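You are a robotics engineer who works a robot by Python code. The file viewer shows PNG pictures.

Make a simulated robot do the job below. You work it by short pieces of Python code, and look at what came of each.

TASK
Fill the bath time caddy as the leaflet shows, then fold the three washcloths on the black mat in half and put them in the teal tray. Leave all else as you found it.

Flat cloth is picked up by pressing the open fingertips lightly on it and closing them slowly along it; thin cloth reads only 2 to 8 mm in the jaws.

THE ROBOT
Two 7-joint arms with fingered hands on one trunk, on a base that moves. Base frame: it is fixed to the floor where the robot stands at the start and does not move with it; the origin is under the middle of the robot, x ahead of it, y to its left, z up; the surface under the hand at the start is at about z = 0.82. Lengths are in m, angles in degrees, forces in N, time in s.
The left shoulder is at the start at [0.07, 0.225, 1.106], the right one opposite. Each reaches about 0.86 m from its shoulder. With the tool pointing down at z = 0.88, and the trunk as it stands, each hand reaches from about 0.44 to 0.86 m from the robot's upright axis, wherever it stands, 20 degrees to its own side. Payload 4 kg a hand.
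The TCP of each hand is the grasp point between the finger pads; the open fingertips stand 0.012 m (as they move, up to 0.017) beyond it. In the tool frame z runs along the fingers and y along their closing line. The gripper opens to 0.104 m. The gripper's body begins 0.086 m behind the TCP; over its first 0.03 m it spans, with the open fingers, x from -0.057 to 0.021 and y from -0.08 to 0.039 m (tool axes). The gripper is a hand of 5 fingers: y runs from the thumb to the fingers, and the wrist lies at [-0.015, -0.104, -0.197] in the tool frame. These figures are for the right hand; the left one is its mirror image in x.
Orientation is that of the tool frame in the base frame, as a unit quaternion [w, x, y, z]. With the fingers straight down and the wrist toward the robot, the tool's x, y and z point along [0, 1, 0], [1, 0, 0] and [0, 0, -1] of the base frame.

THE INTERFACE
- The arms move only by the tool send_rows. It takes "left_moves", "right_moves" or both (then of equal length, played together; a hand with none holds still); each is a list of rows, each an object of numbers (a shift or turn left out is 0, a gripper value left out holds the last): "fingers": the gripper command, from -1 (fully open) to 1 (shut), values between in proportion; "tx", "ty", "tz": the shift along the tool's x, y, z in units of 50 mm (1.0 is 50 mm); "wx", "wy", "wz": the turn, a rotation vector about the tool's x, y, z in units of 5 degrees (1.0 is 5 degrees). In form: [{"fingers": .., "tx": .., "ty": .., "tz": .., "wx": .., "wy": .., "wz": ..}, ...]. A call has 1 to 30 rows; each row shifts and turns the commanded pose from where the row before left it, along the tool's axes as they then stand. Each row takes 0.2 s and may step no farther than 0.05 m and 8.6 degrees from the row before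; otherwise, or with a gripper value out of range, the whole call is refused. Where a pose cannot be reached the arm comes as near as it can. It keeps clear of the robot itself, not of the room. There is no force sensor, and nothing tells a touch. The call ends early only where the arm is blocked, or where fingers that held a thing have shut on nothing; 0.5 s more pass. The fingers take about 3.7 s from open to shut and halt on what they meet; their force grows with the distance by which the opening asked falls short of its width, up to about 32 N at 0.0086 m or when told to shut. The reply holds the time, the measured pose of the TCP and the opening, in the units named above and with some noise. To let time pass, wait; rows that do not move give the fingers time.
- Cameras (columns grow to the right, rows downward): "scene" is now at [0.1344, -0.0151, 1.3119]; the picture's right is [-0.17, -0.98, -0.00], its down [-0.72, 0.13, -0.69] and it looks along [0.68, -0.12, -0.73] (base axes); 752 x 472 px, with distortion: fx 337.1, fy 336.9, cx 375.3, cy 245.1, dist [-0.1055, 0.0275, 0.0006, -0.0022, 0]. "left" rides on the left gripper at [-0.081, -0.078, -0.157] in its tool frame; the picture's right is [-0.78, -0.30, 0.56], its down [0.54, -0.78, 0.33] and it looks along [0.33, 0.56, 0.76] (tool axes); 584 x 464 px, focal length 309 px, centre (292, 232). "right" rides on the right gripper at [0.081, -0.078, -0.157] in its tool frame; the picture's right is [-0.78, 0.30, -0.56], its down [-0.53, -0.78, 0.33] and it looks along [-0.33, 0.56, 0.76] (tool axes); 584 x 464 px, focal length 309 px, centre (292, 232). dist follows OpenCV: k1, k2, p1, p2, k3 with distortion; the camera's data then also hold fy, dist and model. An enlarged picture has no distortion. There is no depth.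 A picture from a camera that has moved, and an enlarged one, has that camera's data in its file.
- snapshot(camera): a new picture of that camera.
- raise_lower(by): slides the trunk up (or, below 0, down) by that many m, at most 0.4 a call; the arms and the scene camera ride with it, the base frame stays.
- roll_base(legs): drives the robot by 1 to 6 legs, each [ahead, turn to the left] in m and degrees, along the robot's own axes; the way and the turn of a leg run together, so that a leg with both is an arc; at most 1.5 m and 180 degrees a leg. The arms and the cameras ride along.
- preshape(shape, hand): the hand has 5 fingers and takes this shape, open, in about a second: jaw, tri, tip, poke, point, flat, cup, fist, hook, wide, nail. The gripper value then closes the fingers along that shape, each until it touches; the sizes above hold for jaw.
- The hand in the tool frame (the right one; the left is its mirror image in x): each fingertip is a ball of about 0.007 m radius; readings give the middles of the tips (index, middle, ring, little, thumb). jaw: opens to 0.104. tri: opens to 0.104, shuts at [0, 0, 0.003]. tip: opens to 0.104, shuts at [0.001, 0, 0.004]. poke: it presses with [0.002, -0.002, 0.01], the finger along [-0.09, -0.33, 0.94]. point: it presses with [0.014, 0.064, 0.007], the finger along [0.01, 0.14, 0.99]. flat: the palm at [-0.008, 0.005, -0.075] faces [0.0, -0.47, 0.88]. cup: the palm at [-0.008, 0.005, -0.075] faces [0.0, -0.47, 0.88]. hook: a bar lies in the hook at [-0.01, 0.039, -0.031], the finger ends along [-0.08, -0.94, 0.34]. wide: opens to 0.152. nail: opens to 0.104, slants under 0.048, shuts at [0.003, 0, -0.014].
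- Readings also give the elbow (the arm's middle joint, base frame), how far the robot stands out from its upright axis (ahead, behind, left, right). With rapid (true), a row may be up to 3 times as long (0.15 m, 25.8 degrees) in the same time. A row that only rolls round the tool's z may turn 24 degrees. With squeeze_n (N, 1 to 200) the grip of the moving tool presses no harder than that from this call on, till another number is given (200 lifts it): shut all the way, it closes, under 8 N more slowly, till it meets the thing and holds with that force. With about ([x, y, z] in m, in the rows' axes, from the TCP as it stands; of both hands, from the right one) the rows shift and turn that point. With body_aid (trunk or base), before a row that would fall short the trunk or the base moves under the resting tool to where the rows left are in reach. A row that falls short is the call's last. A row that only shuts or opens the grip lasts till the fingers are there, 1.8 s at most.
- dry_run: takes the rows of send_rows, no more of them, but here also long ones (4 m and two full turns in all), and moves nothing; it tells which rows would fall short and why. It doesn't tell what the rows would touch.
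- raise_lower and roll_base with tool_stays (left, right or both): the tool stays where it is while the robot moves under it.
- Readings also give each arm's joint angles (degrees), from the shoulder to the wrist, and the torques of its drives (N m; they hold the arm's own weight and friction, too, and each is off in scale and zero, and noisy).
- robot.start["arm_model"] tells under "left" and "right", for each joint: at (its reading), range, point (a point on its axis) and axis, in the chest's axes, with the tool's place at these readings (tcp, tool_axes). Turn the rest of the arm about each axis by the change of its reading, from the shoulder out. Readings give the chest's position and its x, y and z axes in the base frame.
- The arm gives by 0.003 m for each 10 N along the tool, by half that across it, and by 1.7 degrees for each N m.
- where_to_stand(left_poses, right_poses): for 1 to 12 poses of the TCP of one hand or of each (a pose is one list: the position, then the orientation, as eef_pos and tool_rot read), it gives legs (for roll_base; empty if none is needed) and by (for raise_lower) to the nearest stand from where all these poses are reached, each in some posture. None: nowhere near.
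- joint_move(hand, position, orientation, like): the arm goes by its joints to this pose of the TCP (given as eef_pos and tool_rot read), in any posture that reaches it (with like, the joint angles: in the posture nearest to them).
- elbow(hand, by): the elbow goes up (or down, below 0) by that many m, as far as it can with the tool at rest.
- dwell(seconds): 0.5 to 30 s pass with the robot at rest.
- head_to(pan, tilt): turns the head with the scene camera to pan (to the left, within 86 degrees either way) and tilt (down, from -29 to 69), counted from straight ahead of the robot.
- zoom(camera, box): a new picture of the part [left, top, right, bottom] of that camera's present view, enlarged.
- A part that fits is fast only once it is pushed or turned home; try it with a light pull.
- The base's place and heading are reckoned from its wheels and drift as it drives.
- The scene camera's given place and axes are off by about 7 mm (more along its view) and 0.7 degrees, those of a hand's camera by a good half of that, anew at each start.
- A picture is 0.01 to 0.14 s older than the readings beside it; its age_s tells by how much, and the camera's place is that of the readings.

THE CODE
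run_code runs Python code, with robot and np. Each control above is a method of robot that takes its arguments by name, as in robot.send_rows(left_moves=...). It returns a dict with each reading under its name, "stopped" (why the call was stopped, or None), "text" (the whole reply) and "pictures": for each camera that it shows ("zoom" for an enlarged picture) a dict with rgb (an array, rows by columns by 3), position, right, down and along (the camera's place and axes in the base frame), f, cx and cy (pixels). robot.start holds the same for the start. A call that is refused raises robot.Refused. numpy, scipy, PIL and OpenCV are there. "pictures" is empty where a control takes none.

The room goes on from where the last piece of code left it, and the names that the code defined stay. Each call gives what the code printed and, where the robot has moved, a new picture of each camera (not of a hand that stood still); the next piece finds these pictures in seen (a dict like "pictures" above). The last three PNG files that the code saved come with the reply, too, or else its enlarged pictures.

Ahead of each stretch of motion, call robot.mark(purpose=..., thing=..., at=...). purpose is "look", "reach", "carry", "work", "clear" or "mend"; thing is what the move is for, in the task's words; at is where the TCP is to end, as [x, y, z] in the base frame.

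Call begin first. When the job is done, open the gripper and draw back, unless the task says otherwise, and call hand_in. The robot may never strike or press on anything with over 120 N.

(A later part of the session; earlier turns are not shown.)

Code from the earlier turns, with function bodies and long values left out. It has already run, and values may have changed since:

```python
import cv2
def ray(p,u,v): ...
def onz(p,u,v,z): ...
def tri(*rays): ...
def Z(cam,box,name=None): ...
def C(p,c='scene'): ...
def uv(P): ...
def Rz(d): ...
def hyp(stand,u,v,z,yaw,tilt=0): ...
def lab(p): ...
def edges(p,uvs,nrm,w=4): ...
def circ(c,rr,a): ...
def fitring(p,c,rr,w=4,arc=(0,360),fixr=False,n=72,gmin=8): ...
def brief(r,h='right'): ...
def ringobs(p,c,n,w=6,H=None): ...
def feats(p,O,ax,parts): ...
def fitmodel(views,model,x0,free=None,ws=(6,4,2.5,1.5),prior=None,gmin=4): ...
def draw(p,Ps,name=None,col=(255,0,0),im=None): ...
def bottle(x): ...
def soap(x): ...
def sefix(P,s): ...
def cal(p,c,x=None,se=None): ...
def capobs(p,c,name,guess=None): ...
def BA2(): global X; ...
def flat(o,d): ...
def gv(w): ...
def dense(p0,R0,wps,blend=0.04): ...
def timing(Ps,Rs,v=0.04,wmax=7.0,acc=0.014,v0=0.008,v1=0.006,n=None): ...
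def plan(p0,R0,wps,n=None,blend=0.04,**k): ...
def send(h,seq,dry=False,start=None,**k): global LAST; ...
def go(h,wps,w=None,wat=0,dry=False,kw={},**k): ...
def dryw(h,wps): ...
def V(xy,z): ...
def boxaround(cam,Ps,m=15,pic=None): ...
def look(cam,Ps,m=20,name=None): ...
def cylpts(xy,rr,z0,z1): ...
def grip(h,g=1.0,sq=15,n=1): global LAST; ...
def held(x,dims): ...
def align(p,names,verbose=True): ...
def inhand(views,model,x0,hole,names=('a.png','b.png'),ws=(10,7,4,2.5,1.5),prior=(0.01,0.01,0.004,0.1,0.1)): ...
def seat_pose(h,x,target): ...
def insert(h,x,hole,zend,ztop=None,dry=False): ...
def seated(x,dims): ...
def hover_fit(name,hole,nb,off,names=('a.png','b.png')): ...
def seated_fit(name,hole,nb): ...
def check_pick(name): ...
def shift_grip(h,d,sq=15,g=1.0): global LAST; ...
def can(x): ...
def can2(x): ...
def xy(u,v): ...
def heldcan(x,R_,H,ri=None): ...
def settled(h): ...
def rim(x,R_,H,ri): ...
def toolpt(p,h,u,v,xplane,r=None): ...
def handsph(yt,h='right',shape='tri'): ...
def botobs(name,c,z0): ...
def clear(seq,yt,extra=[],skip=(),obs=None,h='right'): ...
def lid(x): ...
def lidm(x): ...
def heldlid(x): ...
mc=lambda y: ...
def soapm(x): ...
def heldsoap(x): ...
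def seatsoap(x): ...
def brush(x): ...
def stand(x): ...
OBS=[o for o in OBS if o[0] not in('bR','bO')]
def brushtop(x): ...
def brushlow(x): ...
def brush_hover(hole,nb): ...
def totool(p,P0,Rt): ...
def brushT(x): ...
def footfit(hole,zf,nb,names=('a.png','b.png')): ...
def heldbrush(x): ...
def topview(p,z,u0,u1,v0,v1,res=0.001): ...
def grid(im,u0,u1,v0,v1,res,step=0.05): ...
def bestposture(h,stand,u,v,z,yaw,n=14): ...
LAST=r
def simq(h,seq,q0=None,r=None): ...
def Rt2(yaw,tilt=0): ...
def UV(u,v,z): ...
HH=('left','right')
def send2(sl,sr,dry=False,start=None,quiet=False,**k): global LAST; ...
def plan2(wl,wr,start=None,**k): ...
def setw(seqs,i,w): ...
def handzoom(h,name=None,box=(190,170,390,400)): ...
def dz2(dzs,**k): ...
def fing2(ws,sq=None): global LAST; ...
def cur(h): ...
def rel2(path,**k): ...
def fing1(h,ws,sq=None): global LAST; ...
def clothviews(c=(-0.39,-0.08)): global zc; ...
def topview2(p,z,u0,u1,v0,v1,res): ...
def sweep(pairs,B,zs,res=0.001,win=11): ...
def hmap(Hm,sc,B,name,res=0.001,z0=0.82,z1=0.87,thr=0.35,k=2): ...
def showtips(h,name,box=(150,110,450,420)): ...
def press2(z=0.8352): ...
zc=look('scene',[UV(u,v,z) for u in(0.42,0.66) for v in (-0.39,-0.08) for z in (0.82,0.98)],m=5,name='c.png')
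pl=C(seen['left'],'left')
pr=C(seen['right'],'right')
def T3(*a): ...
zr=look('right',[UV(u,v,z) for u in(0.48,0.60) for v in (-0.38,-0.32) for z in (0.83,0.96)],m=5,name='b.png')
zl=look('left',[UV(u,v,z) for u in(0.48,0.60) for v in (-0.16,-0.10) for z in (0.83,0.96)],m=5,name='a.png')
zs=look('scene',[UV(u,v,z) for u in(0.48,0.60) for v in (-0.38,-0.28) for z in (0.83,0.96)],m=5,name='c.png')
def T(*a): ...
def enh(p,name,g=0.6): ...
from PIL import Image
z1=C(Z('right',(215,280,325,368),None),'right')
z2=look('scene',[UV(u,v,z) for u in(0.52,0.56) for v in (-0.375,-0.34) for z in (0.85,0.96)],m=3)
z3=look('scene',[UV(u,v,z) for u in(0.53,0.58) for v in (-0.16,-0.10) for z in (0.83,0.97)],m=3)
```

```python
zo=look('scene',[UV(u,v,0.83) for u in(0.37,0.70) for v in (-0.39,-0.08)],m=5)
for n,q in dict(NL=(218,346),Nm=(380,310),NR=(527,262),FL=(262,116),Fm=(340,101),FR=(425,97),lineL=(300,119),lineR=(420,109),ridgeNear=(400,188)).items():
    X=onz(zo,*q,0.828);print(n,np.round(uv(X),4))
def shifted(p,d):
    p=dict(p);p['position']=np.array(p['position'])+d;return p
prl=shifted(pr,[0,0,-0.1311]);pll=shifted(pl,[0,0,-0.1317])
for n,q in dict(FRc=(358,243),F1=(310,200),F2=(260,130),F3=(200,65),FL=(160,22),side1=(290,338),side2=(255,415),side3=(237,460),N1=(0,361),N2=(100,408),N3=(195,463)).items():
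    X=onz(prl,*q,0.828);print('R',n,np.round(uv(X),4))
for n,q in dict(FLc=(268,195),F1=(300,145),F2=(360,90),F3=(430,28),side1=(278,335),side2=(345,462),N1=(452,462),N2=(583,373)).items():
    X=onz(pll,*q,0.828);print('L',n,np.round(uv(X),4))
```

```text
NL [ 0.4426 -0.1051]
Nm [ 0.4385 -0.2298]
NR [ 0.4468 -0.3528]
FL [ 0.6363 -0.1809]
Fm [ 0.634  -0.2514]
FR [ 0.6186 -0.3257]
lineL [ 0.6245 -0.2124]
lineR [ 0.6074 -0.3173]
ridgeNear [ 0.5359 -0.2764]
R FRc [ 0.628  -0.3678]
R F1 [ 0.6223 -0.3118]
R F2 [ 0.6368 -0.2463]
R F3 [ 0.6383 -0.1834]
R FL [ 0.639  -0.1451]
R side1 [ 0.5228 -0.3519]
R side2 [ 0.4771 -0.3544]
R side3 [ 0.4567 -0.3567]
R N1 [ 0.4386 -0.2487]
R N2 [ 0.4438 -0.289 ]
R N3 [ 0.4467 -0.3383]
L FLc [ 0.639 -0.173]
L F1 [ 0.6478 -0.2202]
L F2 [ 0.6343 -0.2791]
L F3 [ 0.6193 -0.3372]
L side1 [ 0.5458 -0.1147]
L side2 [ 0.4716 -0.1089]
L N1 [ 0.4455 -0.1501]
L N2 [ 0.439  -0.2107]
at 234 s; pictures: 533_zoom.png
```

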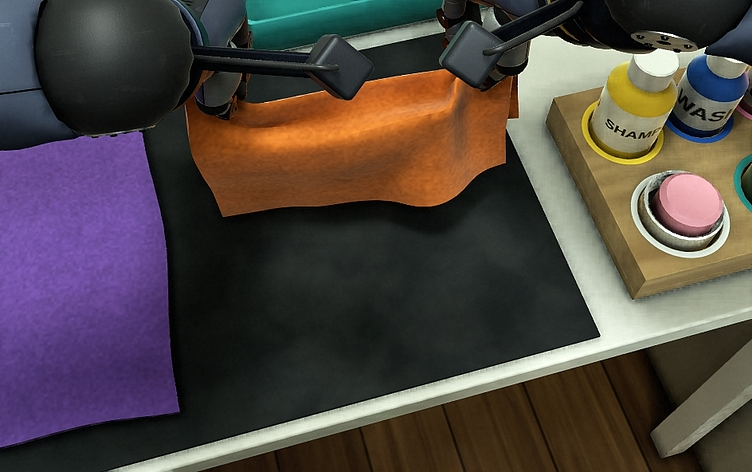

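```python
T((z1,(469,374)),(z2,(523,203)))
T((z1,(289,351)),(z2,(411,267)))
T((z1,(72,414)),(z2,(370,411)))
T((z1,(420,263)),(z2,(408,130)))
print([ (n,np.round(uv(c),3),r,z) for n,c,r,z in OBS])
for k in ['ZC','CT','zt','ZT','CADZ']:
    if k in globals(): print(k,globals()[k])
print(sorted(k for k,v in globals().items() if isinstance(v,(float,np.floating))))
```

```text
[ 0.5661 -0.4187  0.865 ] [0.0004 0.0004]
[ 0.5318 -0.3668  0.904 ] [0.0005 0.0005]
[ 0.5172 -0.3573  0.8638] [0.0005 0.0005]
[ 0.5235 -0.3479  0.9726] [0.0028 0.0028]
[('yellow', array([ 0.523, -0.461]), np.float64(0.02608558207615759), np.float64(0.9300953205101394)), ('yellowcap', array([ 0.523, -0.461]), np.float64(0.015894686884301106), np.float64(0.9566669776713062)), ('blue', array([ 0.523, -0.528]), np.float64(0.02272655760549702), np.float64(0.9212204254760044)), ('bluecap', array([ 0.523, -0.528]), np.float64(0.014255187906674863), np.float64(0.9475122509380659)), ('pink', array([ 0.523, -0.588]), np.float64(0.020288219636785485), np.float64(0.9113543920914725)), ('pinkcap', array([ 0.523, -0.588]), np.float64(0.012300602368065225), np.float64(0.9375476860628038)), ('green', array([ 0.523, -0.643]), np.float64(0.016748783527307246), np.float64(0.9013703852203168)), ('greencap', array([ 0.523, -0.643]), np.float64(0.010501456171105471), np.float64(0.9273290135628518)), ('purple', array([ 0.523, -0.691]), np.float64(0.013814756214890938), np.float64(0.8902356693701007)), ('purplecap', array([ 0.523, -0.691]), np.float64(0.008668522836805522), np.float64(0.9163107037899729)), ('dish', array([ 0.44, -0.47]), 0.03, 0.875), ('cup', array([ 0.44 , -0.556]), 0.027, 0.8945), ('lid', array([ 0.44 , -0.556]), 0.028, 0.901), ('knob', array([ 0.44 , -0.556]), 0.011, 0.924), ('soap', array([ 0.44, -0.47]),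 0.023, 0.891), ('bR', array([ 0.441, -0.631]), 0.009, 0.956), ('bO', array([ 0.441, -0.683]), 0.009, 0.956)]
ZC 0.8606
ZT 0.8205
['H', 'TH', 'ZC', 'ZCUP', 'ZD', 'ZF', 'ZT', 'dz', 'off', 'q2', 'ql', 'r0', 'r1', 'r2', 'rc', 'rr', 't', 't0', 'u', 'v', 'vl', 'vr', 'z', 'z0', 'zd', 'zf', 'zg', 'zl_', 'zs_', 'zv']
at 234 s; pictures: none, as the robot has not moved
```

```python
cr,Rr=cur('right')
robot.mark(purpose='mend',thing='orange washcloth',at=[float(x) for x in UV(cr[0],cr[1],1.0)])
path=[(0,0,0.015),(0.0,0,0.045),(0.02,0,0.085),(-0.03,0,0.02),(0.03,0,0.085),(-0.03,0,0.02),(0.0,0,0.045),(0,0,0.035),(0,0,0.032),(0,0,0.032)]
S=[]
for h in HH:
    c,Rm=cur(h);S.append([[UV(*(c+np.array(d))),Rm,None] for d in path])
print(send2(*S,dry=True))
```

```text
every row is in reach
at 234 s; pictures: scene
```

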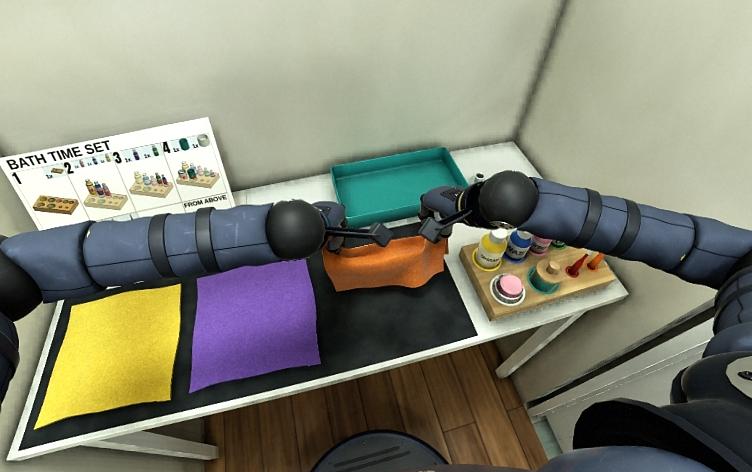

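```python
send2(*S,rapid=True)
robot.dwell(seconds=0.5)
zc=look('scene',[UV(u,v,z) for u in(0.46,0.64) for v in (-0.39,-0.08) for z in (0.84,1.01)],m=5,name='c.png')
```

```text
t 237.0 stopped None chest [0.047, -0.1166, 1.2869] rows 10
  left [ 0.558  -0.1473  1.0001] err [-0.1 -0.1 -0.1] w 0.0055 q [ 79.  20. -95. 110.  39. -75.  79.] E [0.45 0.21 1.22] tq [14.39, 0.82, 6.3, 0.74, -0.82, 0.07, -0.05]
  right [ 0.5411 -0.328   1.0006] err [-0.1 -0.5  0.1] w 0.0063 q [ 46.  63. -58. 128.  41. -69.  51.] E [ 0.26 -0.62  1.18] tq [10.1, 4.62, 6.32, 2.15, -0.61, 0.25, 0.02]
at 238 s; pictures: scene, right, left, c.png
```

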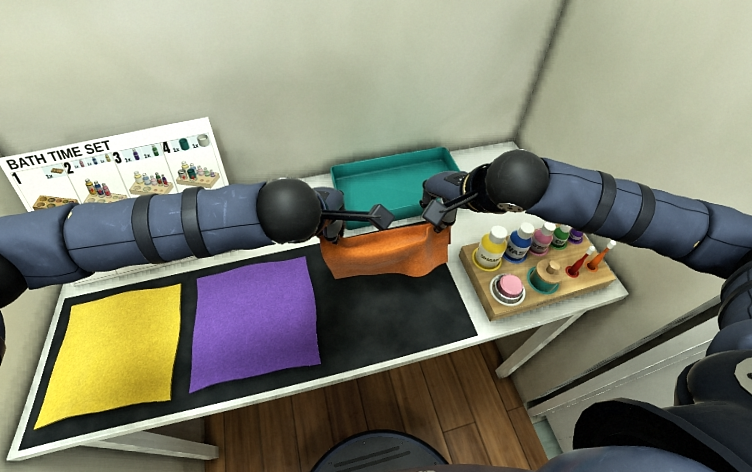

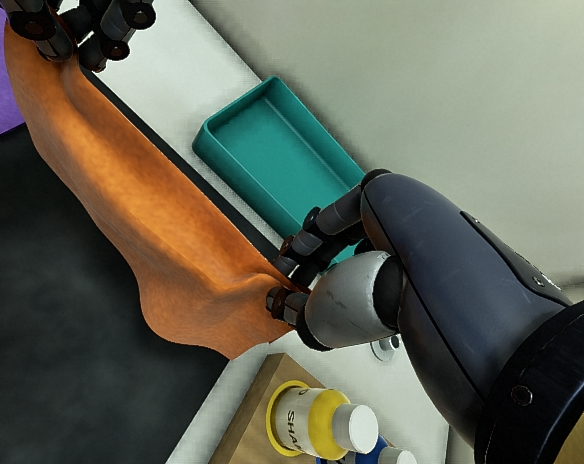

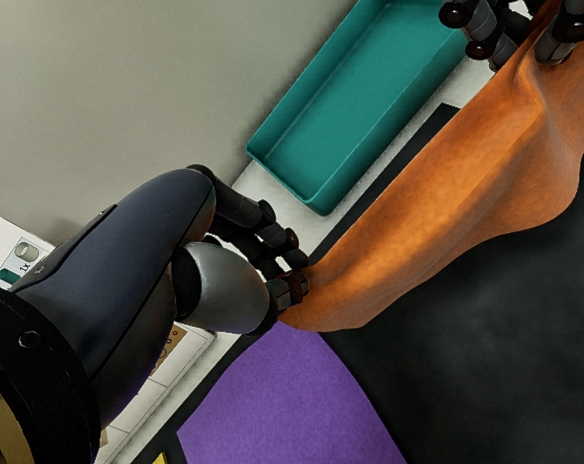

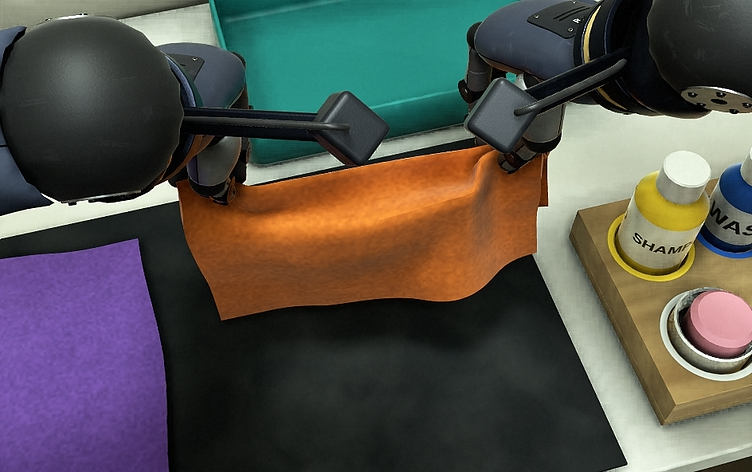

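```python
cl,Rl=cur('left');cr,Rr=cur('right')
def arc(c,yaw,u0,u1,t1=15,z1=0.853,v=None):
    v=c[1] if v is None else v
    return [(UV(u0,v,0.965),Rt2(yaw,1.5),0.03),(UV(u0-0.025,v,0.92),Rt2(yaw,5),0.04),(UV(u0-0.075,v,0.875),Rt2(yaw,t1*0.8),0.04),(UV(u1,v,z1),Rt2(yaw,t1))]
wl=arc(cl,-19,0.61,0.495);wr=arc(cr,12,0.60,0.485)
sl,sr=plan2(wl,wr,v=0.025)
print(len(sl),send2(sl,sr,dry=True))
print(clear(sr,0.01))
```

```text
11 every row is in reach
{}
at 240 s; pictures: scene
```

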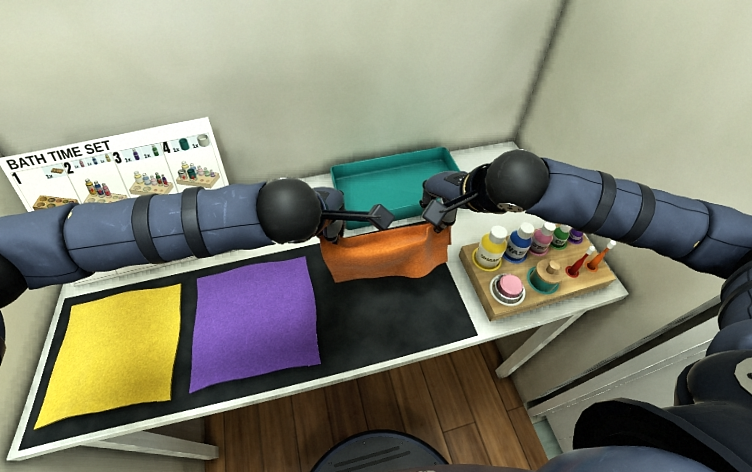

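```python
z1=C(Z('right',(190,270,330,382),None),'right');enh(z1,'a.png')
z2=look('scene',[UV(u,v,z) for u in(0.52,0.56) for v in (-0.375,-0.34) for z in (0.87,1.0)],m=3);enh(z2,'b.png')
zc=look('scene',[UV(u,v,z) for u in(0.46,0.64) for v in (-0.39,-0.08) for z in (0.84,1.01)],m=5,name='c.png')
```

```text
at 240 s; pictures: a.png, b.png, c.png
```

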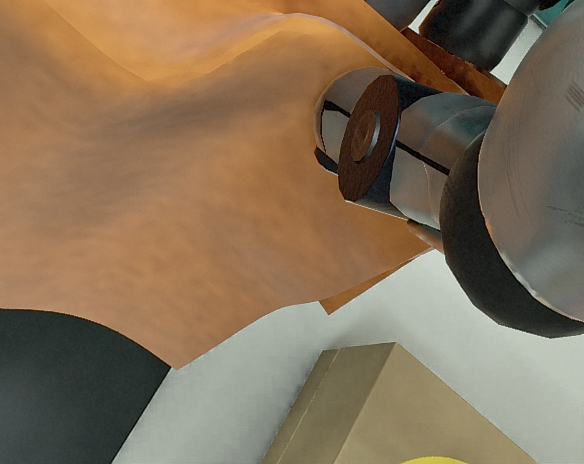

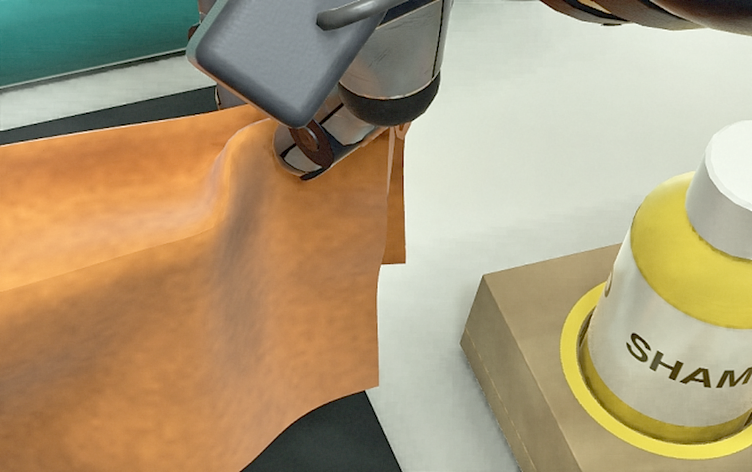

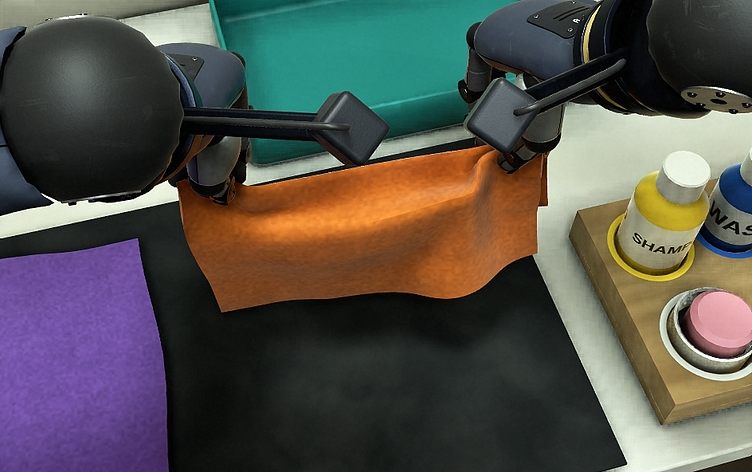

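```python
robot.mark(purpose='mend',thing='orange washcloth',at=[float(x) for x in wr[-1][0]])
sl,sr=plan2(wl,wr,v=0.02)
send2(sl,sr)
clothviews()
```

```text
t 243.0 stopped None chest [0.0473, -0.1167, 1.2869] rows 12
  left [ 0.4956 -0.147   0.8533] err [0.7 0.2 0.3] w 0.0053 q [  57.   20. -109.  109.   -5.  -75.   96.] E [0.4  0.21 1.11] tq [11.17, -0.26, 5.0, 2.82, -0.83, -0.02, -0.09]
  right [ 0.4844 -0.3273  0.8536] err [-0.5  0.8  0.6] w 0.0061 q [ 11.  62. -58. 123. -12. -46.  75.] E [ 0.17 -0.62  1.12] tq [5.64, 7.09, 4.79, 4.7, -0.73, 0.17, 0.1]
at 243 s; pictures: scene, right, left, c.png
```

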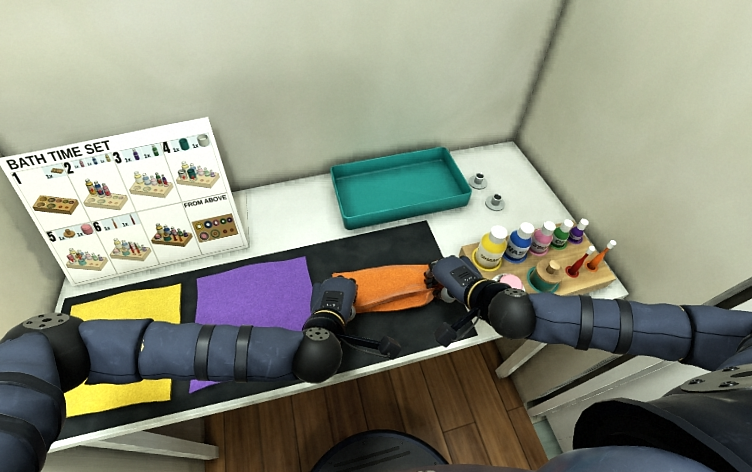

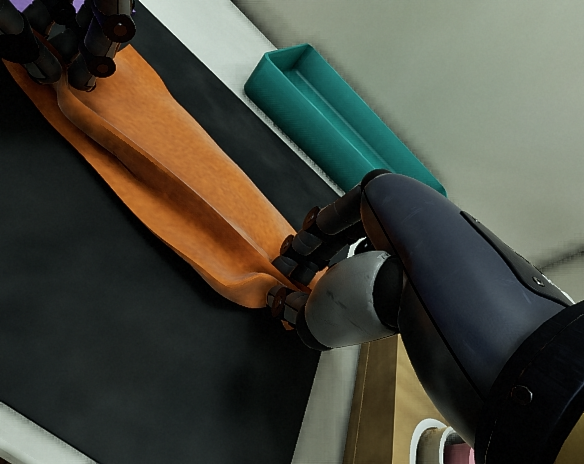

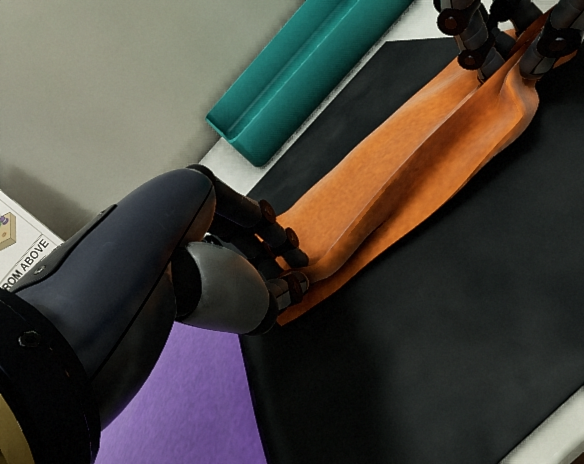

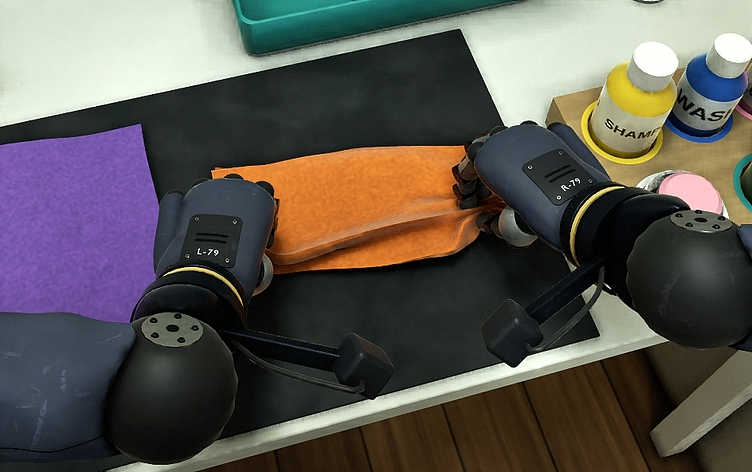

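```python
z1=C(Z('right',(60,20,340,300),None),'right');enh(z1,'a.png',0.8)
z3=C(Z('left',(250,20,550,330),None),'left');enh(z3,'b.png',0.8)
z2=look('scene',[UV(u,v,0.83) for u in(0.46,0.61) for v in (-0.35,-0.12)],m=3);enh(z2,'c.png',0.8)
for q in [(212,168),(280,162),(300,153),(380,147),(465,146),(300,271),(400,263),(460,250)]:
    X=onz(zc,*q,0.83);print(q,np.round(uv(X),4))
```

```text
(212, 168) [ 0.5939 -0.1288]
(280, 162) [ 0.5848 -0.1856]
(300, 153) [ 0.5891 -0.2041]
(380, 147) [ 0.5773 -0.2716]
(465, 146) [ 0.5595 -0.3421]
(300, 271) [ 0.4841 -0.1784]
(400, 263) [ 0.4705 -0.2559]
(460, 250) [ 0.4689 -0.3051]
at 243 s; pictures: a.png, b.png, c.png
```

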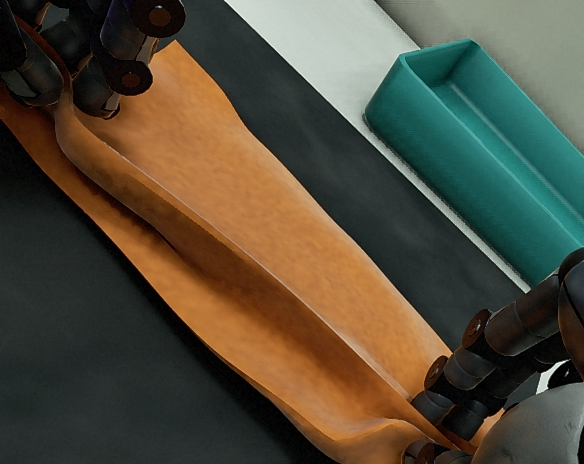

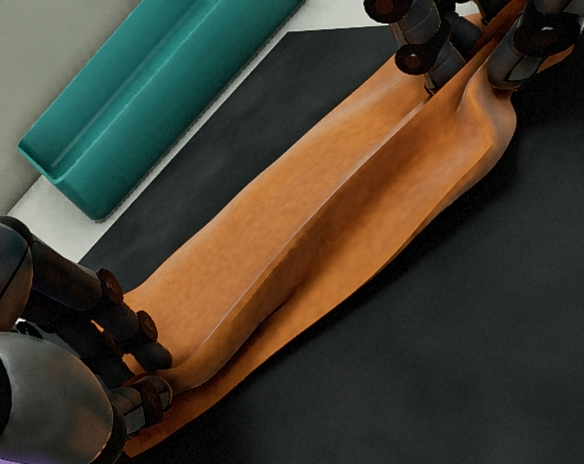

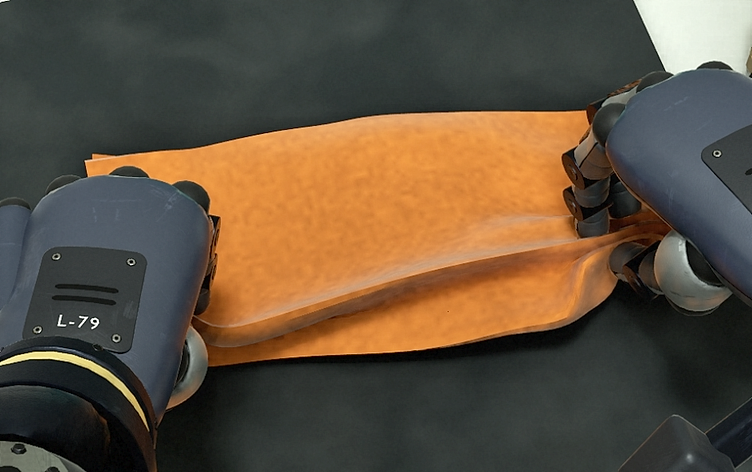

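```python
z1=C(Z('right',(110,30,230,150),None),'right');enh(z1,'a.png',0.8)
z3=C(Z('left',(380,20,530,140),None),'left');enh(z3,'b.png',0.8)
z2=C(Z('scene',(325,250,450,328),None),'scene');enh(z2,'c.png',0.8)
```

```text
at 243 s; pictures: a.png, b.png, c.png
```

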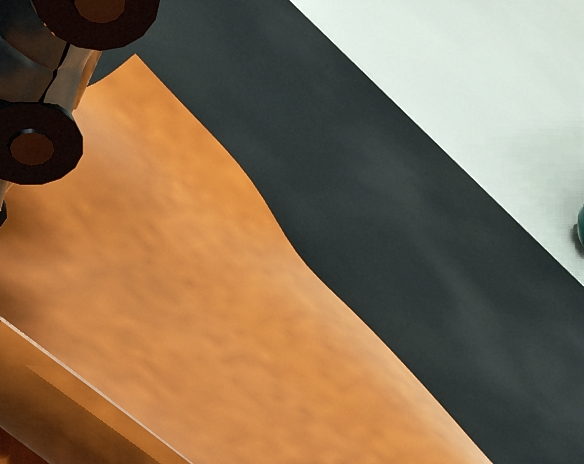

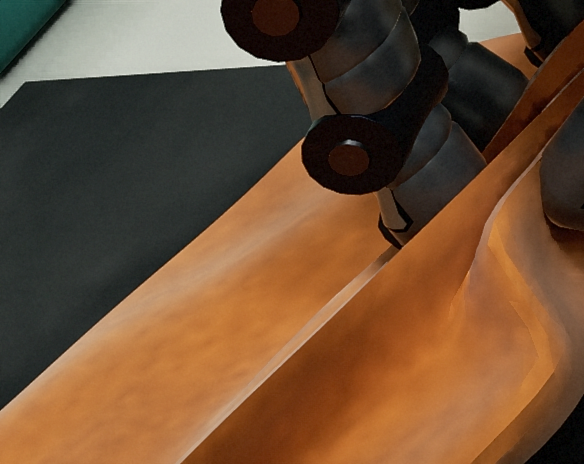

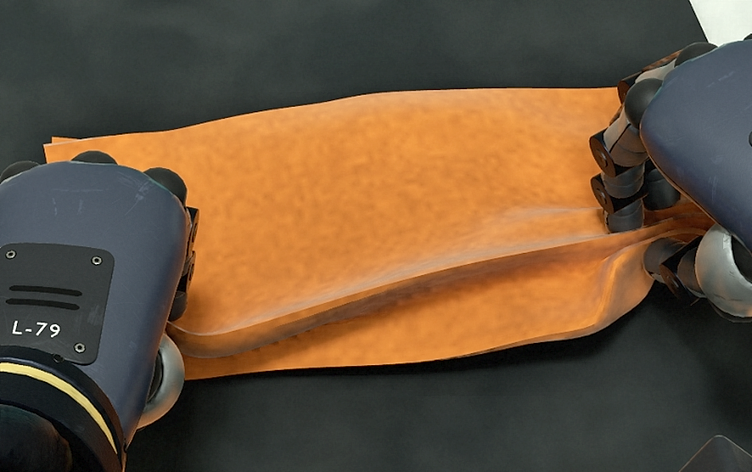

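```python
cr,Rr=cur('right')
robot.mark(purpose='mend',thing='orange washcloth',at=[float(x) for x in UV(cr[0]-0.045,cr[1],0.851)])
path=[(-0.005,0,0),(-0.015,0,-0.001),(-0.027,0,-0.002),(-0.038,0,-0.002),(-0.045,0,-0.002)]
print(rel2(path,dry=True))
rel2(path)
z1=C(Z('right',(60,0,340,280),None),'right');enh(z1,'a.png',0.8)
z3=C(Z('left',(250,0,550,310),None),'left');enh(z3,'b.png',0.8)
z2=look('scene',[UV(u,v,0.83) for u in(0.44,0.61) for v in (-0.35,-0.12)],m=3);enh(z2,'c.png',0.8)
```

```text
every row is in reach
t 244.5 stopped None chest [0.047, -0.1166, 1.2874] rows 5
  left [ 0.4505 -0.1468  0.8507] err [-0.1  0.2 -0.6] w 0.0053 q [  53.   19. -111.  114.   -9.  -81.   98.] E [0.39 0.21 1.09] tq [9.66, 0.12, 4.28, 3.01, -1.13, -0.1, -0.09]
  right [ 0.4399 -0.3271  0.8514] err [ 0.5  0.1 -0.2] w 0.0061 q [  4.  65. -60. 128. -22. -48.  82.] E [ 0.15 -0.62  1.13] tq [4.22, 6.64, 3.54, 4.5, -0.75, 0.05, 0.08]
at 244 s; pictures: scene, right, left, a.png, b.png, c.png
```

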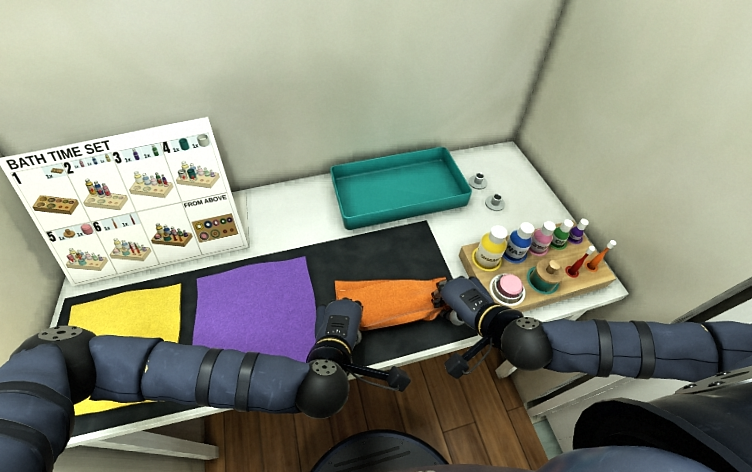

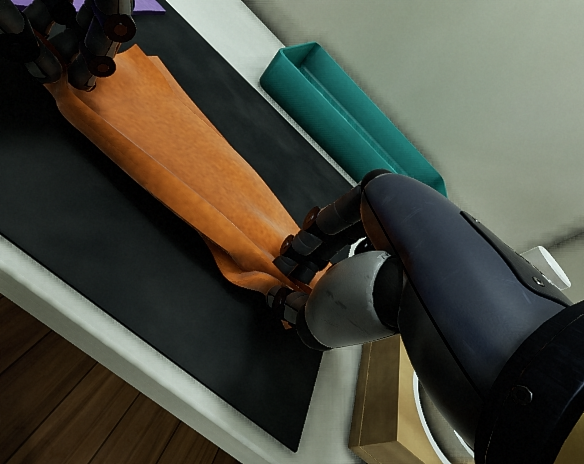

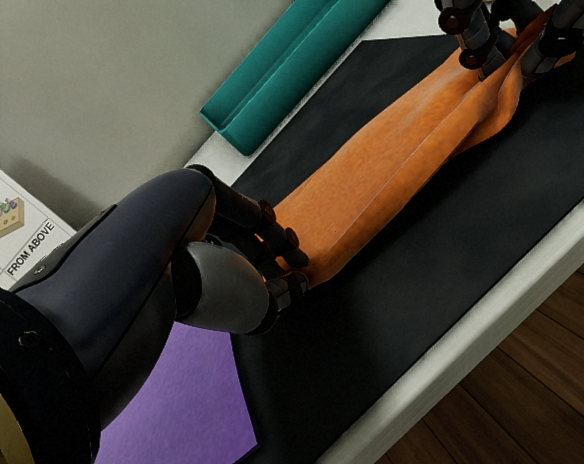

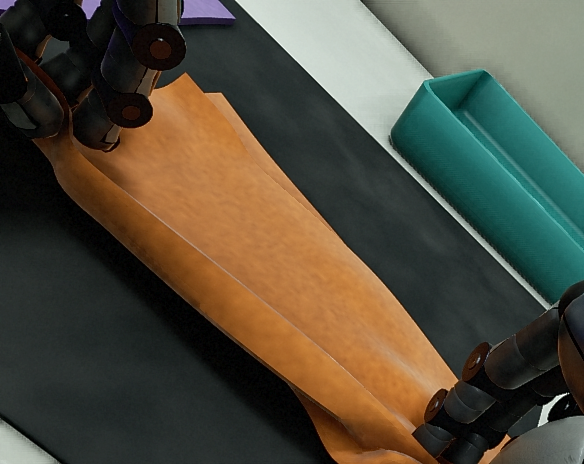

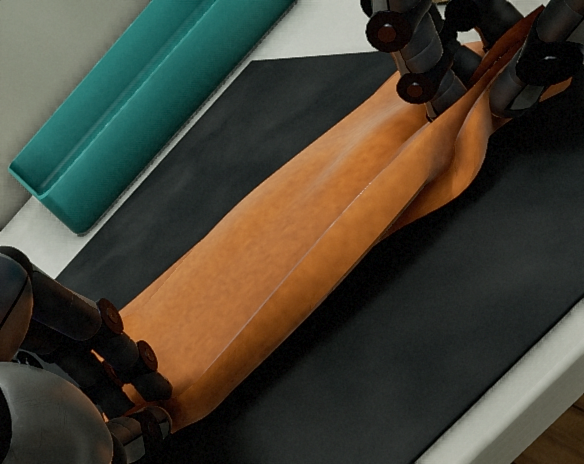

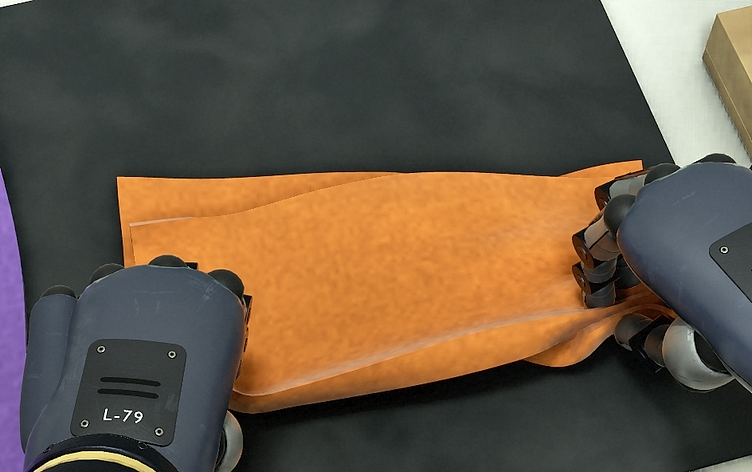

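```python
for n,q,z in [('botL',(118,177),0.828),('bot',(300,174),0.828),('botR',(641,160),0.828),('topL',(130,223),0.834),('t',(200,216),0.834),('t',(300,193),0.834),('t',(400,174),0.834),('t',(480,172),0.834),('t',(560,177),0.834),('t',(600,181),0.834),('near',(270,413),0.84),('near',(400,385),0.84),('near',(560,367),0.835)]:
    X=onz(z2,*q,z);print(n,np.round(uv(X),4))
T((z2,(130,223)),(z1,(186,73)))
T((z2,(118,177)),(z1,(220,93)))
za=look('scene',[UV(u,v,0.83) for u in(0.52,0.59) for v in (-0.19,-0.11)],m=2);enh(za,'a.png',0.8)
zb=look('scene',[UV(u,v,0.83) for u in(0.48,0.56) for v in (-0.38,-0.29)],m=2);enh(zb,'b.png',0.8)
zd_=C(Z('right',(105,30,195,110),None),'right');enh(zd_,'c.png',0.8)
```

```text
botL [ 0.5742 -0.1308]
bot [ 0.5539 -0.213 ]
botR [ 0.5201 -0.3687]
topL [ 0.5459 -0.1317]
t [ 0.5412 -0.163 ]
t [ 0.541  -0.2097]
t [ 0.5387 -0.2567]
t [ 0.5302 -0.2926]
t [ 0.5182 -0.3273]
t [ 0.5116 -0.3442]
near [ 0.4408 -0.171 ]
near [ 0.4386 -0.2267]
near [ 0.4308 -0.2954]
[ 0.5403 -0.1316  0.8443] [0.0001 0.0001]
[ 0.5735 -0.1309  0.8294] [0.0001 0.0001]
at 244 s; pictures: a.png, b.png, c.png
```

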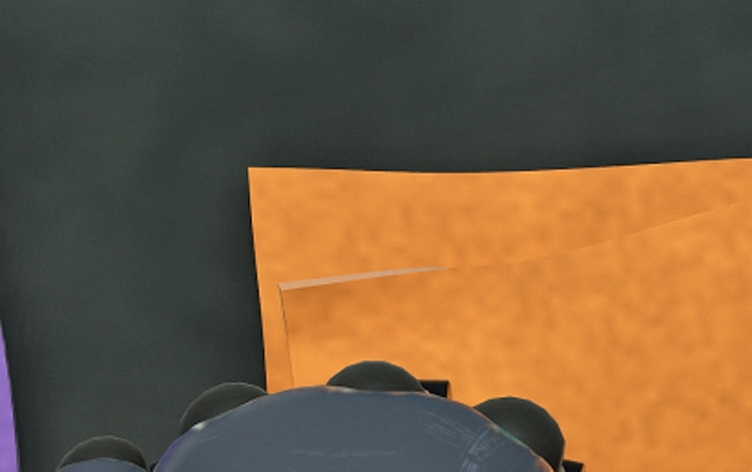

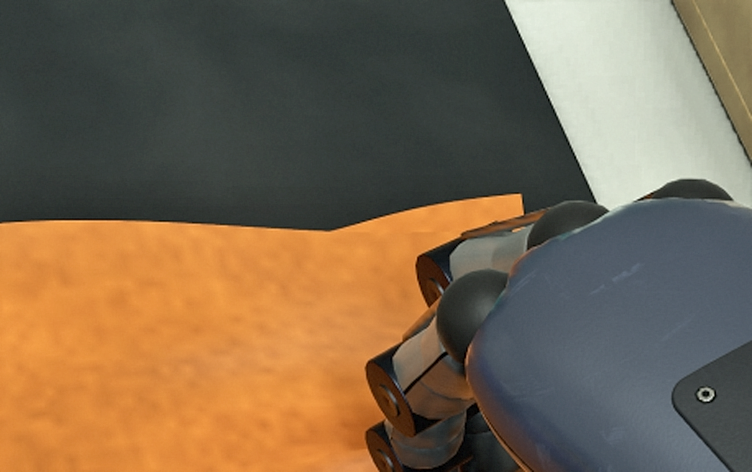

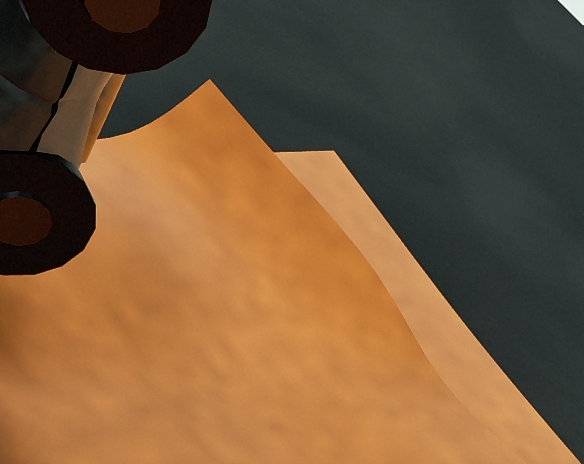

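```python
print(LAST['robot x, y, heading'],LAST['stands out'],LAST['trunk travel left (down, up)'],LAST['left_fingertips'],LAST['right_fingertips'])
print(np.round(handsph(0.007,'right'),3))
```

```text
[0.0456, -0.1169, -8.9] [0.43, 0.27, 0.38, 0.59] [-0.782, 0.158] [[-0.0075, 0.0123, 0.0033], [0.0109, 0.0103, 0.0029], [0.0282, 0.0052, 0.0], [0.0433, 0.0068, -0.0124], [-0.0016, -0.0016, 0.0017]] [[0.0058, 0.012, 0.0041], [-0.0109, 0.014, 0.0055], [-0.0284, 0.0075, 0.001], [-0.0435, 0.0071, -0.0121], [0.0, -0.007, 0.0017]]
[[ 0.009  0.007  0.003  0.009]
 [ 0.009  0.011 -0.005  0.009]
 [ 0.009  0.015 -0.012  0.009]
 [ 0.009  0.019 -0.02   0.009]
 [ 0.009  0.019 -0.02   0.012]
 [ 0.01   0.022 -0.028  0.012]
 [ 0.01   0.025 -0.036  0.012]
 [ 0.011  0.028 -0.044  0.012]
 [ 0.011  0.028 -0.044  0.013]
 [ 0.012  0.028 -0.059  0.013]
 [ 0.012  0.028 -0.073  0.013]
 [ 0.013  0.028 -0.088  0.013]
 [-0.009  0.007  0.003  0.009]
 [-0.009  0.011 -0.005  0.009]
 [-0.009  0.015 -0.012  0.009]
 [-0.009  0.019 -0.02   0.009]
 [-0.009  0.019 -0.02   0.012]
 [-0.009  0.022 -0.028  0.012]
 [-0.009  0.025 -0.036  0.012]
 [-0.008  0.028 -0.044  0.012]
 [-0.008  0.028 -0.044  0.013]
 [-0.008  0.028 -0.059  0.013]
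 [-0.008  0.028 -0.073  0.013]
 [-0.008  0.028 -0.088  0.013]
 [ 0.    -0.01   0.003  0.011]
 [ 0.    -0.015 -0.005  0.011]
 [ 0.    -0.02  -0.014  0.011]
 [ 0.    -0.025 -0.022  0.011]
 [ 0.    -0.025 -0.022  0.013]
 [ 0.    -0.035 -0.033  0.013]
 [ 0.    -0.046 -0.044  0.013]
 [ 0.    -0.056 -0.055  0.013]
 [ 0.    -0.056 -0.055  0.021]
 [ 0.    -0.055 -0.07   0.021]
 [ 0.    -0.053 -0.085  0.021]
 [ 0.    -0.052 -0.1    0.021]
 [-0.027  0.028 -0.088  0.012]
 [-0.027  0.026 -0.066  0.012]
 [-0.027  0.022 -0.045  0.012]
 [-0.027  0.008 -0.04   0.012]
 [-0.027 -0.006 -0.042  0.012]
 [-0.027 -0.008 -0.058  0.012]
 [-0.046  0.028 -0.088  0.012]
 [-0.046  0.026 -0.066  0.012]
 [-0.046  0.022 -0.045  0.012]
 [-0.046  0.008 -0.04   0.012]
 [-0.046 -0.006 -0.042  0.012]
 [-0.046 -0.008 -0.058  0.012]
 [ 0.008  0.02  -0.095  0.018]
 [ 0.008  0.001 -0.105  0.018]
 [ 0.008 -0.017 -0.115  0.018]
 [ 0.008 -0.036 -0.125  0.018]
 [ 0.008 -0.055 -0.135  0.018]
 [-0.015  0.02  -0.095  0.018]
 [-0.015  0.001 -0.105  0.018]
 [-0.015 -0.017 -0.115  0.018]
 [-0.015 -0.036 -0.125  0.018]
 [-0.015 -0.055 -0.135  0.018]
 [-0.042  0.02  -0.095  0.018]
 [-0.042  0.001 -0.105  0.018]
 [-0.042 -0.017 -0.115  0.018]
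 [-0.042 -0.036 -0.125  0.018]
 [-0.042 -0.055 -0.135  0.018]
 [ 0.082 -0.078 -0.157  0.032]
 [-0.015 -0.104 -0.197  0.05 ]
 [-0.015 -0.07  -0.15   0.045]]
at 244 s; pictures: none, as the robot has not moved
```

```python
def jawsph(yt,h):
    S=handsph(yt,'right');S=np.vstack([S[:36],S[48:]]);A=[]
    for x0,z0 in((-0.028,0.0),(-0.043,-0.012)):
        ch=np.array([[x0,yt,z0],[x0,yt+0.012,z0-0.021],[x0,0.03+0.45*max(0,yt-0.012),z0-0.042],[x0,0.028,-0.088]])
        for i,rr in enumerate((0.009,0.012,0.013)):
            for t in np.linspace(0,1,4): A.append([*(ch[i]*(1-t)+ch[i+1]*t),rr])
    S=np.vstack([S,A])
    if h=='left': S[:,0]*=-1
    return S
TR=dict(u0=0.708,u1=0.890,v0=-0.508,v1=-0.183,z=0.870)
def rimclear(h,seq,yt=0.012,tr=None):
    tr=tr or TR;S=jawsph(yt,h);best={}
    for k,s in enumerate(seq):
        Wd=s[0]+S[:,:3]@s[1].T;U=np.array([uv(w) for w in Wd]);dz=np.maximum(Wd[:,2]-tr['z'],0)
        ov=np.maximum(0,np.maximum(tr['v0']-U[:,1],U[:,1]-tr['v1']));ou=np.maximum(0,np.maximum(tr['u0']-U[:,0],U[:,0]-tr['u1']))
        for n,a,b in(('front',U[:,0]-tr['u0'],ov),('back',U[:,0]-tr['u1'],ov),('left',U[:,1]-tr['v1'],ou),('right',U[:,1]-tr['v0'],ou)):
            d=(np.sqrt(np.maximum(abs(a)-0.002,0)**2+b**2+dz**2)-S[:,3]).min()
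            if d<best.get(n,(9,))[0]: best[n]=(round(float(d),3),k)
        d=(0.935-U[:,0]-S[:,3]).min()
        if d<best.get('wall',(9,))[0]: best['wall']=(round(float(d),3),k)
    return {n:v for n,v in best.items() if v[0]<0.03}
def wristd(h,stand,u,v,z,yaw,tilt):
    P,Rm=hyp(stand,u,v,z,yaw,tilt);W=Rm@np.array([-0.015 if h=='right' else 0.015,-0.104,-0.197])+P-[0,0,1.1062]
    return round(float(np.linalg.norm(W-np.array([0.07,-0.225 if h=='right' else 0.225,0]))),3)
for st in [(0.175,-0.117,-10,0.18),(0.16,-0.117,-10,0.18),(0.175,-0.125,-15,0.18),(0.15,-0.12,-15,0.18),(0.175,-0.11,0,0.18)]:
    print(st,[(t,wristd('left',st,0.865,-0.25,0.96,-19,t),wristd('right',st,0.86,-0.43,0.96,12,t),wristd('left',st,0.775,-0.25,0.858,-19,t),wristd('right',st,0.77,-0.43,0.858,12,t)) for t in(5,15,25)])
for t in(0,5,10,15,20):
    for u in(0.765,0.775,0.785):
        print(t,u,rimclear('left',[[UV(u,-0.25,0.856),Rt2(-19,t)]],0.02),rimclear('right',[[UV(u,-0.43,0.856),Rt2(12,t)]],0.02))
```

```text
(0.175, -0.117, -10, 0.18) [(5, 0.571, 0.57, 0.537, 0.524), (15, 0.549, 0.55, 0.523, 0.512), (25, 0.534, 0.537, 0.517, 0.509)]
(0.16, -0.117, -10, 0.18) [(5, 0.584, 0.585, 0.547, 0.537), (15, 0.561, 0.564, 0.533, 0.525), (25, 0.546, 0.551, 0.527, 0.521)]
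(0.175, -0.125, -15, 0.18) [(5, 0.547, 0.588, 0.514, 0.54), (15, 0.525, 0.567, 0.501, 0.527), (25, 0.511, 0.554, 0.497, 0.523)]
(0.15, -0.12, -15, 0.18) [(5, 0.571, 0.613, 0.535, 0.563), (15, 0.548, 0.591, 0.521, 0.549), (25, 0.533, 0.578, 0.515, 0.544)]
(0.175, -0.11, 0, 0.18) [(5, 0.614, 0.536, 0.576, 0.494), (15, 0.591, 0.517, 0.561, 0.484), (25, 0.576, 0.506, 0.554, 0.483)]
0 0.765 {'front': (0.008, 0), 'left': (0.022, 0)} {'front': (0.007, 0), 'right': (0.029, 0)}
0 0.775 {'front': (0.017, 0), 'left': (0.022, 0)} {'front': (0.016, 0), 'right': (0.029, 0)}
0 0.785 {'front': (0.025, 0), 'left': (0.022, 0)} {'front': (0.024, 0), 'right': (0.029, 0)}
5 0.765 {'front': (0.005, 0), 'left': (0.021, 0)} {'front': (0.004, 0), 'right': (0.029, 0)}
5 0.775 {'front': (0.013, 0), 'left': (0.021, 0)} {'front': (0.011, 0), 'right': (0.029, 0)}
5 0.785 {'front': (0.019, 0), 'left': (0.021, 0)} {'front': (0.018, 0), 'right': (0.029, 0)}
10 0.765 {'front': (0.001, 0), 'left': (0.021, 0)} {'front': (-0.0, 0), 'right': (0.029, 0)}
10 0.775 {'front': (0.009, 0), 'left': (0.021, 0)} {'front': (0.007, 0), 'right': (0.029, 0)}
10 0.785 {'front': (0.012, 0), 'left': (0.021, 0)} {'front': (0.012, 0), 'right': (0.029, 0)}
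15 0.765 {'front': (-0.004, 0), 'left': (0.021, 0)} {'front': (-0.005, 0), 'right': (0.028, 0)}
15 0.775 {'front': (0.004, 0), 'left': (0.021, 0)} {'front': (0.003, 0), 'right': (0.028, 0)}
15 0.785 {'front': (0.006, 0), 'left': (0.021, 0)} {'front': (0.005, 0), 'right': (0.028, 0)}
20 0.765 {'front': (-0.007, 0), 'left': (0.02, 0)} {'front': (-0.009, 0), 'right': (0.028, 0)}
20 0.775 {'front': (-0.002, 0), 'left': (0.02, 0)} {'front': (-0.002, 0), 'right': (0.028, 0)}
20 0.785 {'front': (-0.001, 0), 'left': (0.02, 0)} {'front': (-0.002, 0), 'right': (0.028, 0)}
at 244 s; pictures: none, as the robot has not moved
```

```python
cl,Rl=cur('left');cr,Rr=cur('right')
def up(c,yaw,du=0):
    v=c[1];return [(UV(0.462+du,v,0.90),Rt2(yaw,12),0.03),(UV(0.51+du,v,0.965),Rt2(yaw,8),0.04),(UV(0.585,v,1.03),Rt2(yaw,6))]
wl=up(cl,-19,0.005);wr=up(cr,12,-0.005)
sl,sr=plan2(wl,wr,v=0.028)
d=send2(sl,sr,dry=True);print(d,clear(sr,0.01))
if 'every row' in d:
    robot.mark(purpose='carry',thing='orange washcloth',at=[float(x) for x in UV(0.775,-0.43,0.857)])
    send2(sl,sr)
    if LAST['stopped'] is None:
        LAST=robot.roll_base(legs=[[0.11,0]]);print(LAST['stopped'],LAST['robot x, y, heading'],np.round(uv(np.array(LAST['robot x, y, heading'])),4),LAST['left_grip_width'],LAST['right_grip_width'])
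        print(cur('left')[0],cur('right')[0])
```

```text
every row is in reach {}
t 247.0 stopped None chest [0.0469, -0.1166, 1.2875] rows 10
  left [ 0.5845 -0.1461  1.0312] err [-0.3  0.8  1.2] w 0.0051 q [ 77.  22. -89. 110.  36. -76.  74.] E [0.44 0.22 1.22] tq [13.95, 1.42, 5.78, 1.05, -0.96, -0.03, -0.01]
  right [ 0.5858 -0.3274  1.0299] err [ 0.8 -0.4 -0.1] w 0.0061 q [ 45.  58. -51. 123.  41. -68.  46.] E [ 0.27 -0.61  1.17] tq [10.46, 5.34, 6.47, 2.02, -0.83, 0.44, 0.05]
None [0.1533, -0.1326, -8.9] [ 0.1719 -0.1074] 0.0051 0.0061
[ 0.692  -0.1462  1.031 ] [ 0.6939 -0.3271  1.0301]
at 249 s; pictures: scene, right, left
```

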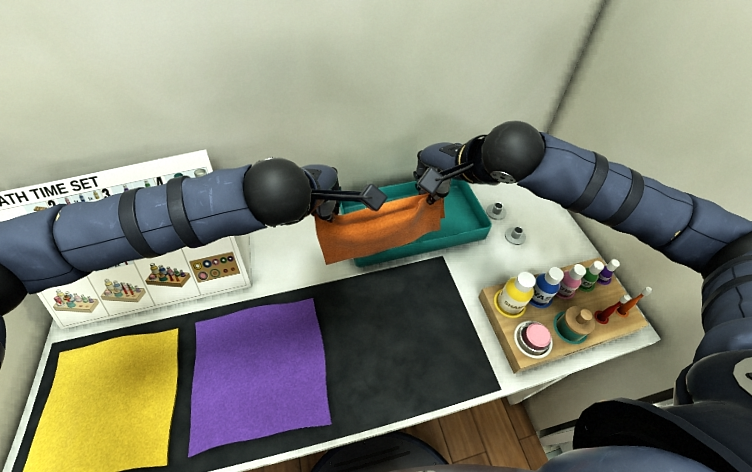

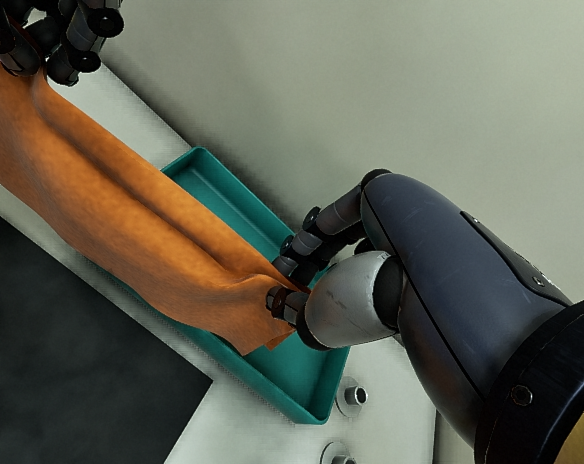

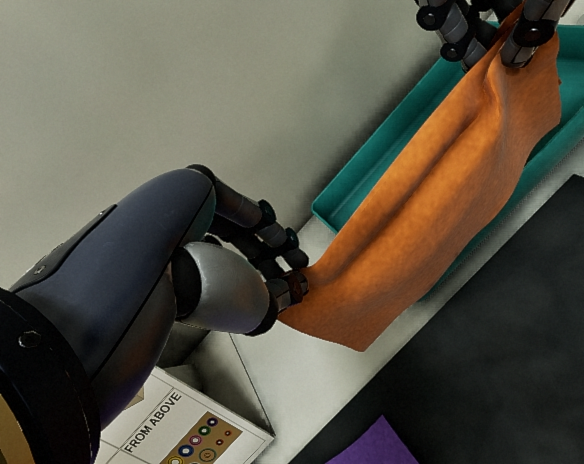

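```python
ps=C(robot.snapshot(camera='scene')['pictures']['scene']);pr=C(seen['right'],'right');pl=C(seen['left'],'left')
zc=look('scene',[UV(u,v,z) for u in(0.66,0.90) for v in (-0.52,-0.10) for z in (0.82,0.9)],m=5,name='c.png')
prr=C(robot.snapshot(camera='right')['pictures']['right'],'right')
ims=[grid(topview(p,0.870,0.66,0.94,-0.56,-0.12,0.0007),0.66,0.94,-0.56,-0.12,0.0007) for p in (zc,prr)]
for im in ims:
    for u in (0.706,0.892): y=int((0.94-u)/0.0007);cv2.line(im,(0,y),(im.shape[1],y),(255,0,0),1)
    for v in (-0.181,-0.510): x=int((-0.12-v)/0.0007);cv2.line(im,(x,0),(x,im.shape[0]),(255,0,0),1)
Image.fromarray(np.vstack(ims)).save('a.png')
T((ps,(326,265)),(pl,(363,351)))
T((ps,(440,228)),(pr,(243,356)))
```

```text
[ 0.6862 -0.1196  0.893 ] [0.0001 0.0001]
[ 0.6772 -0.3551  0.9491] [0.0008 0.0008]
at 251 s; pictures: c.png, a.png
```

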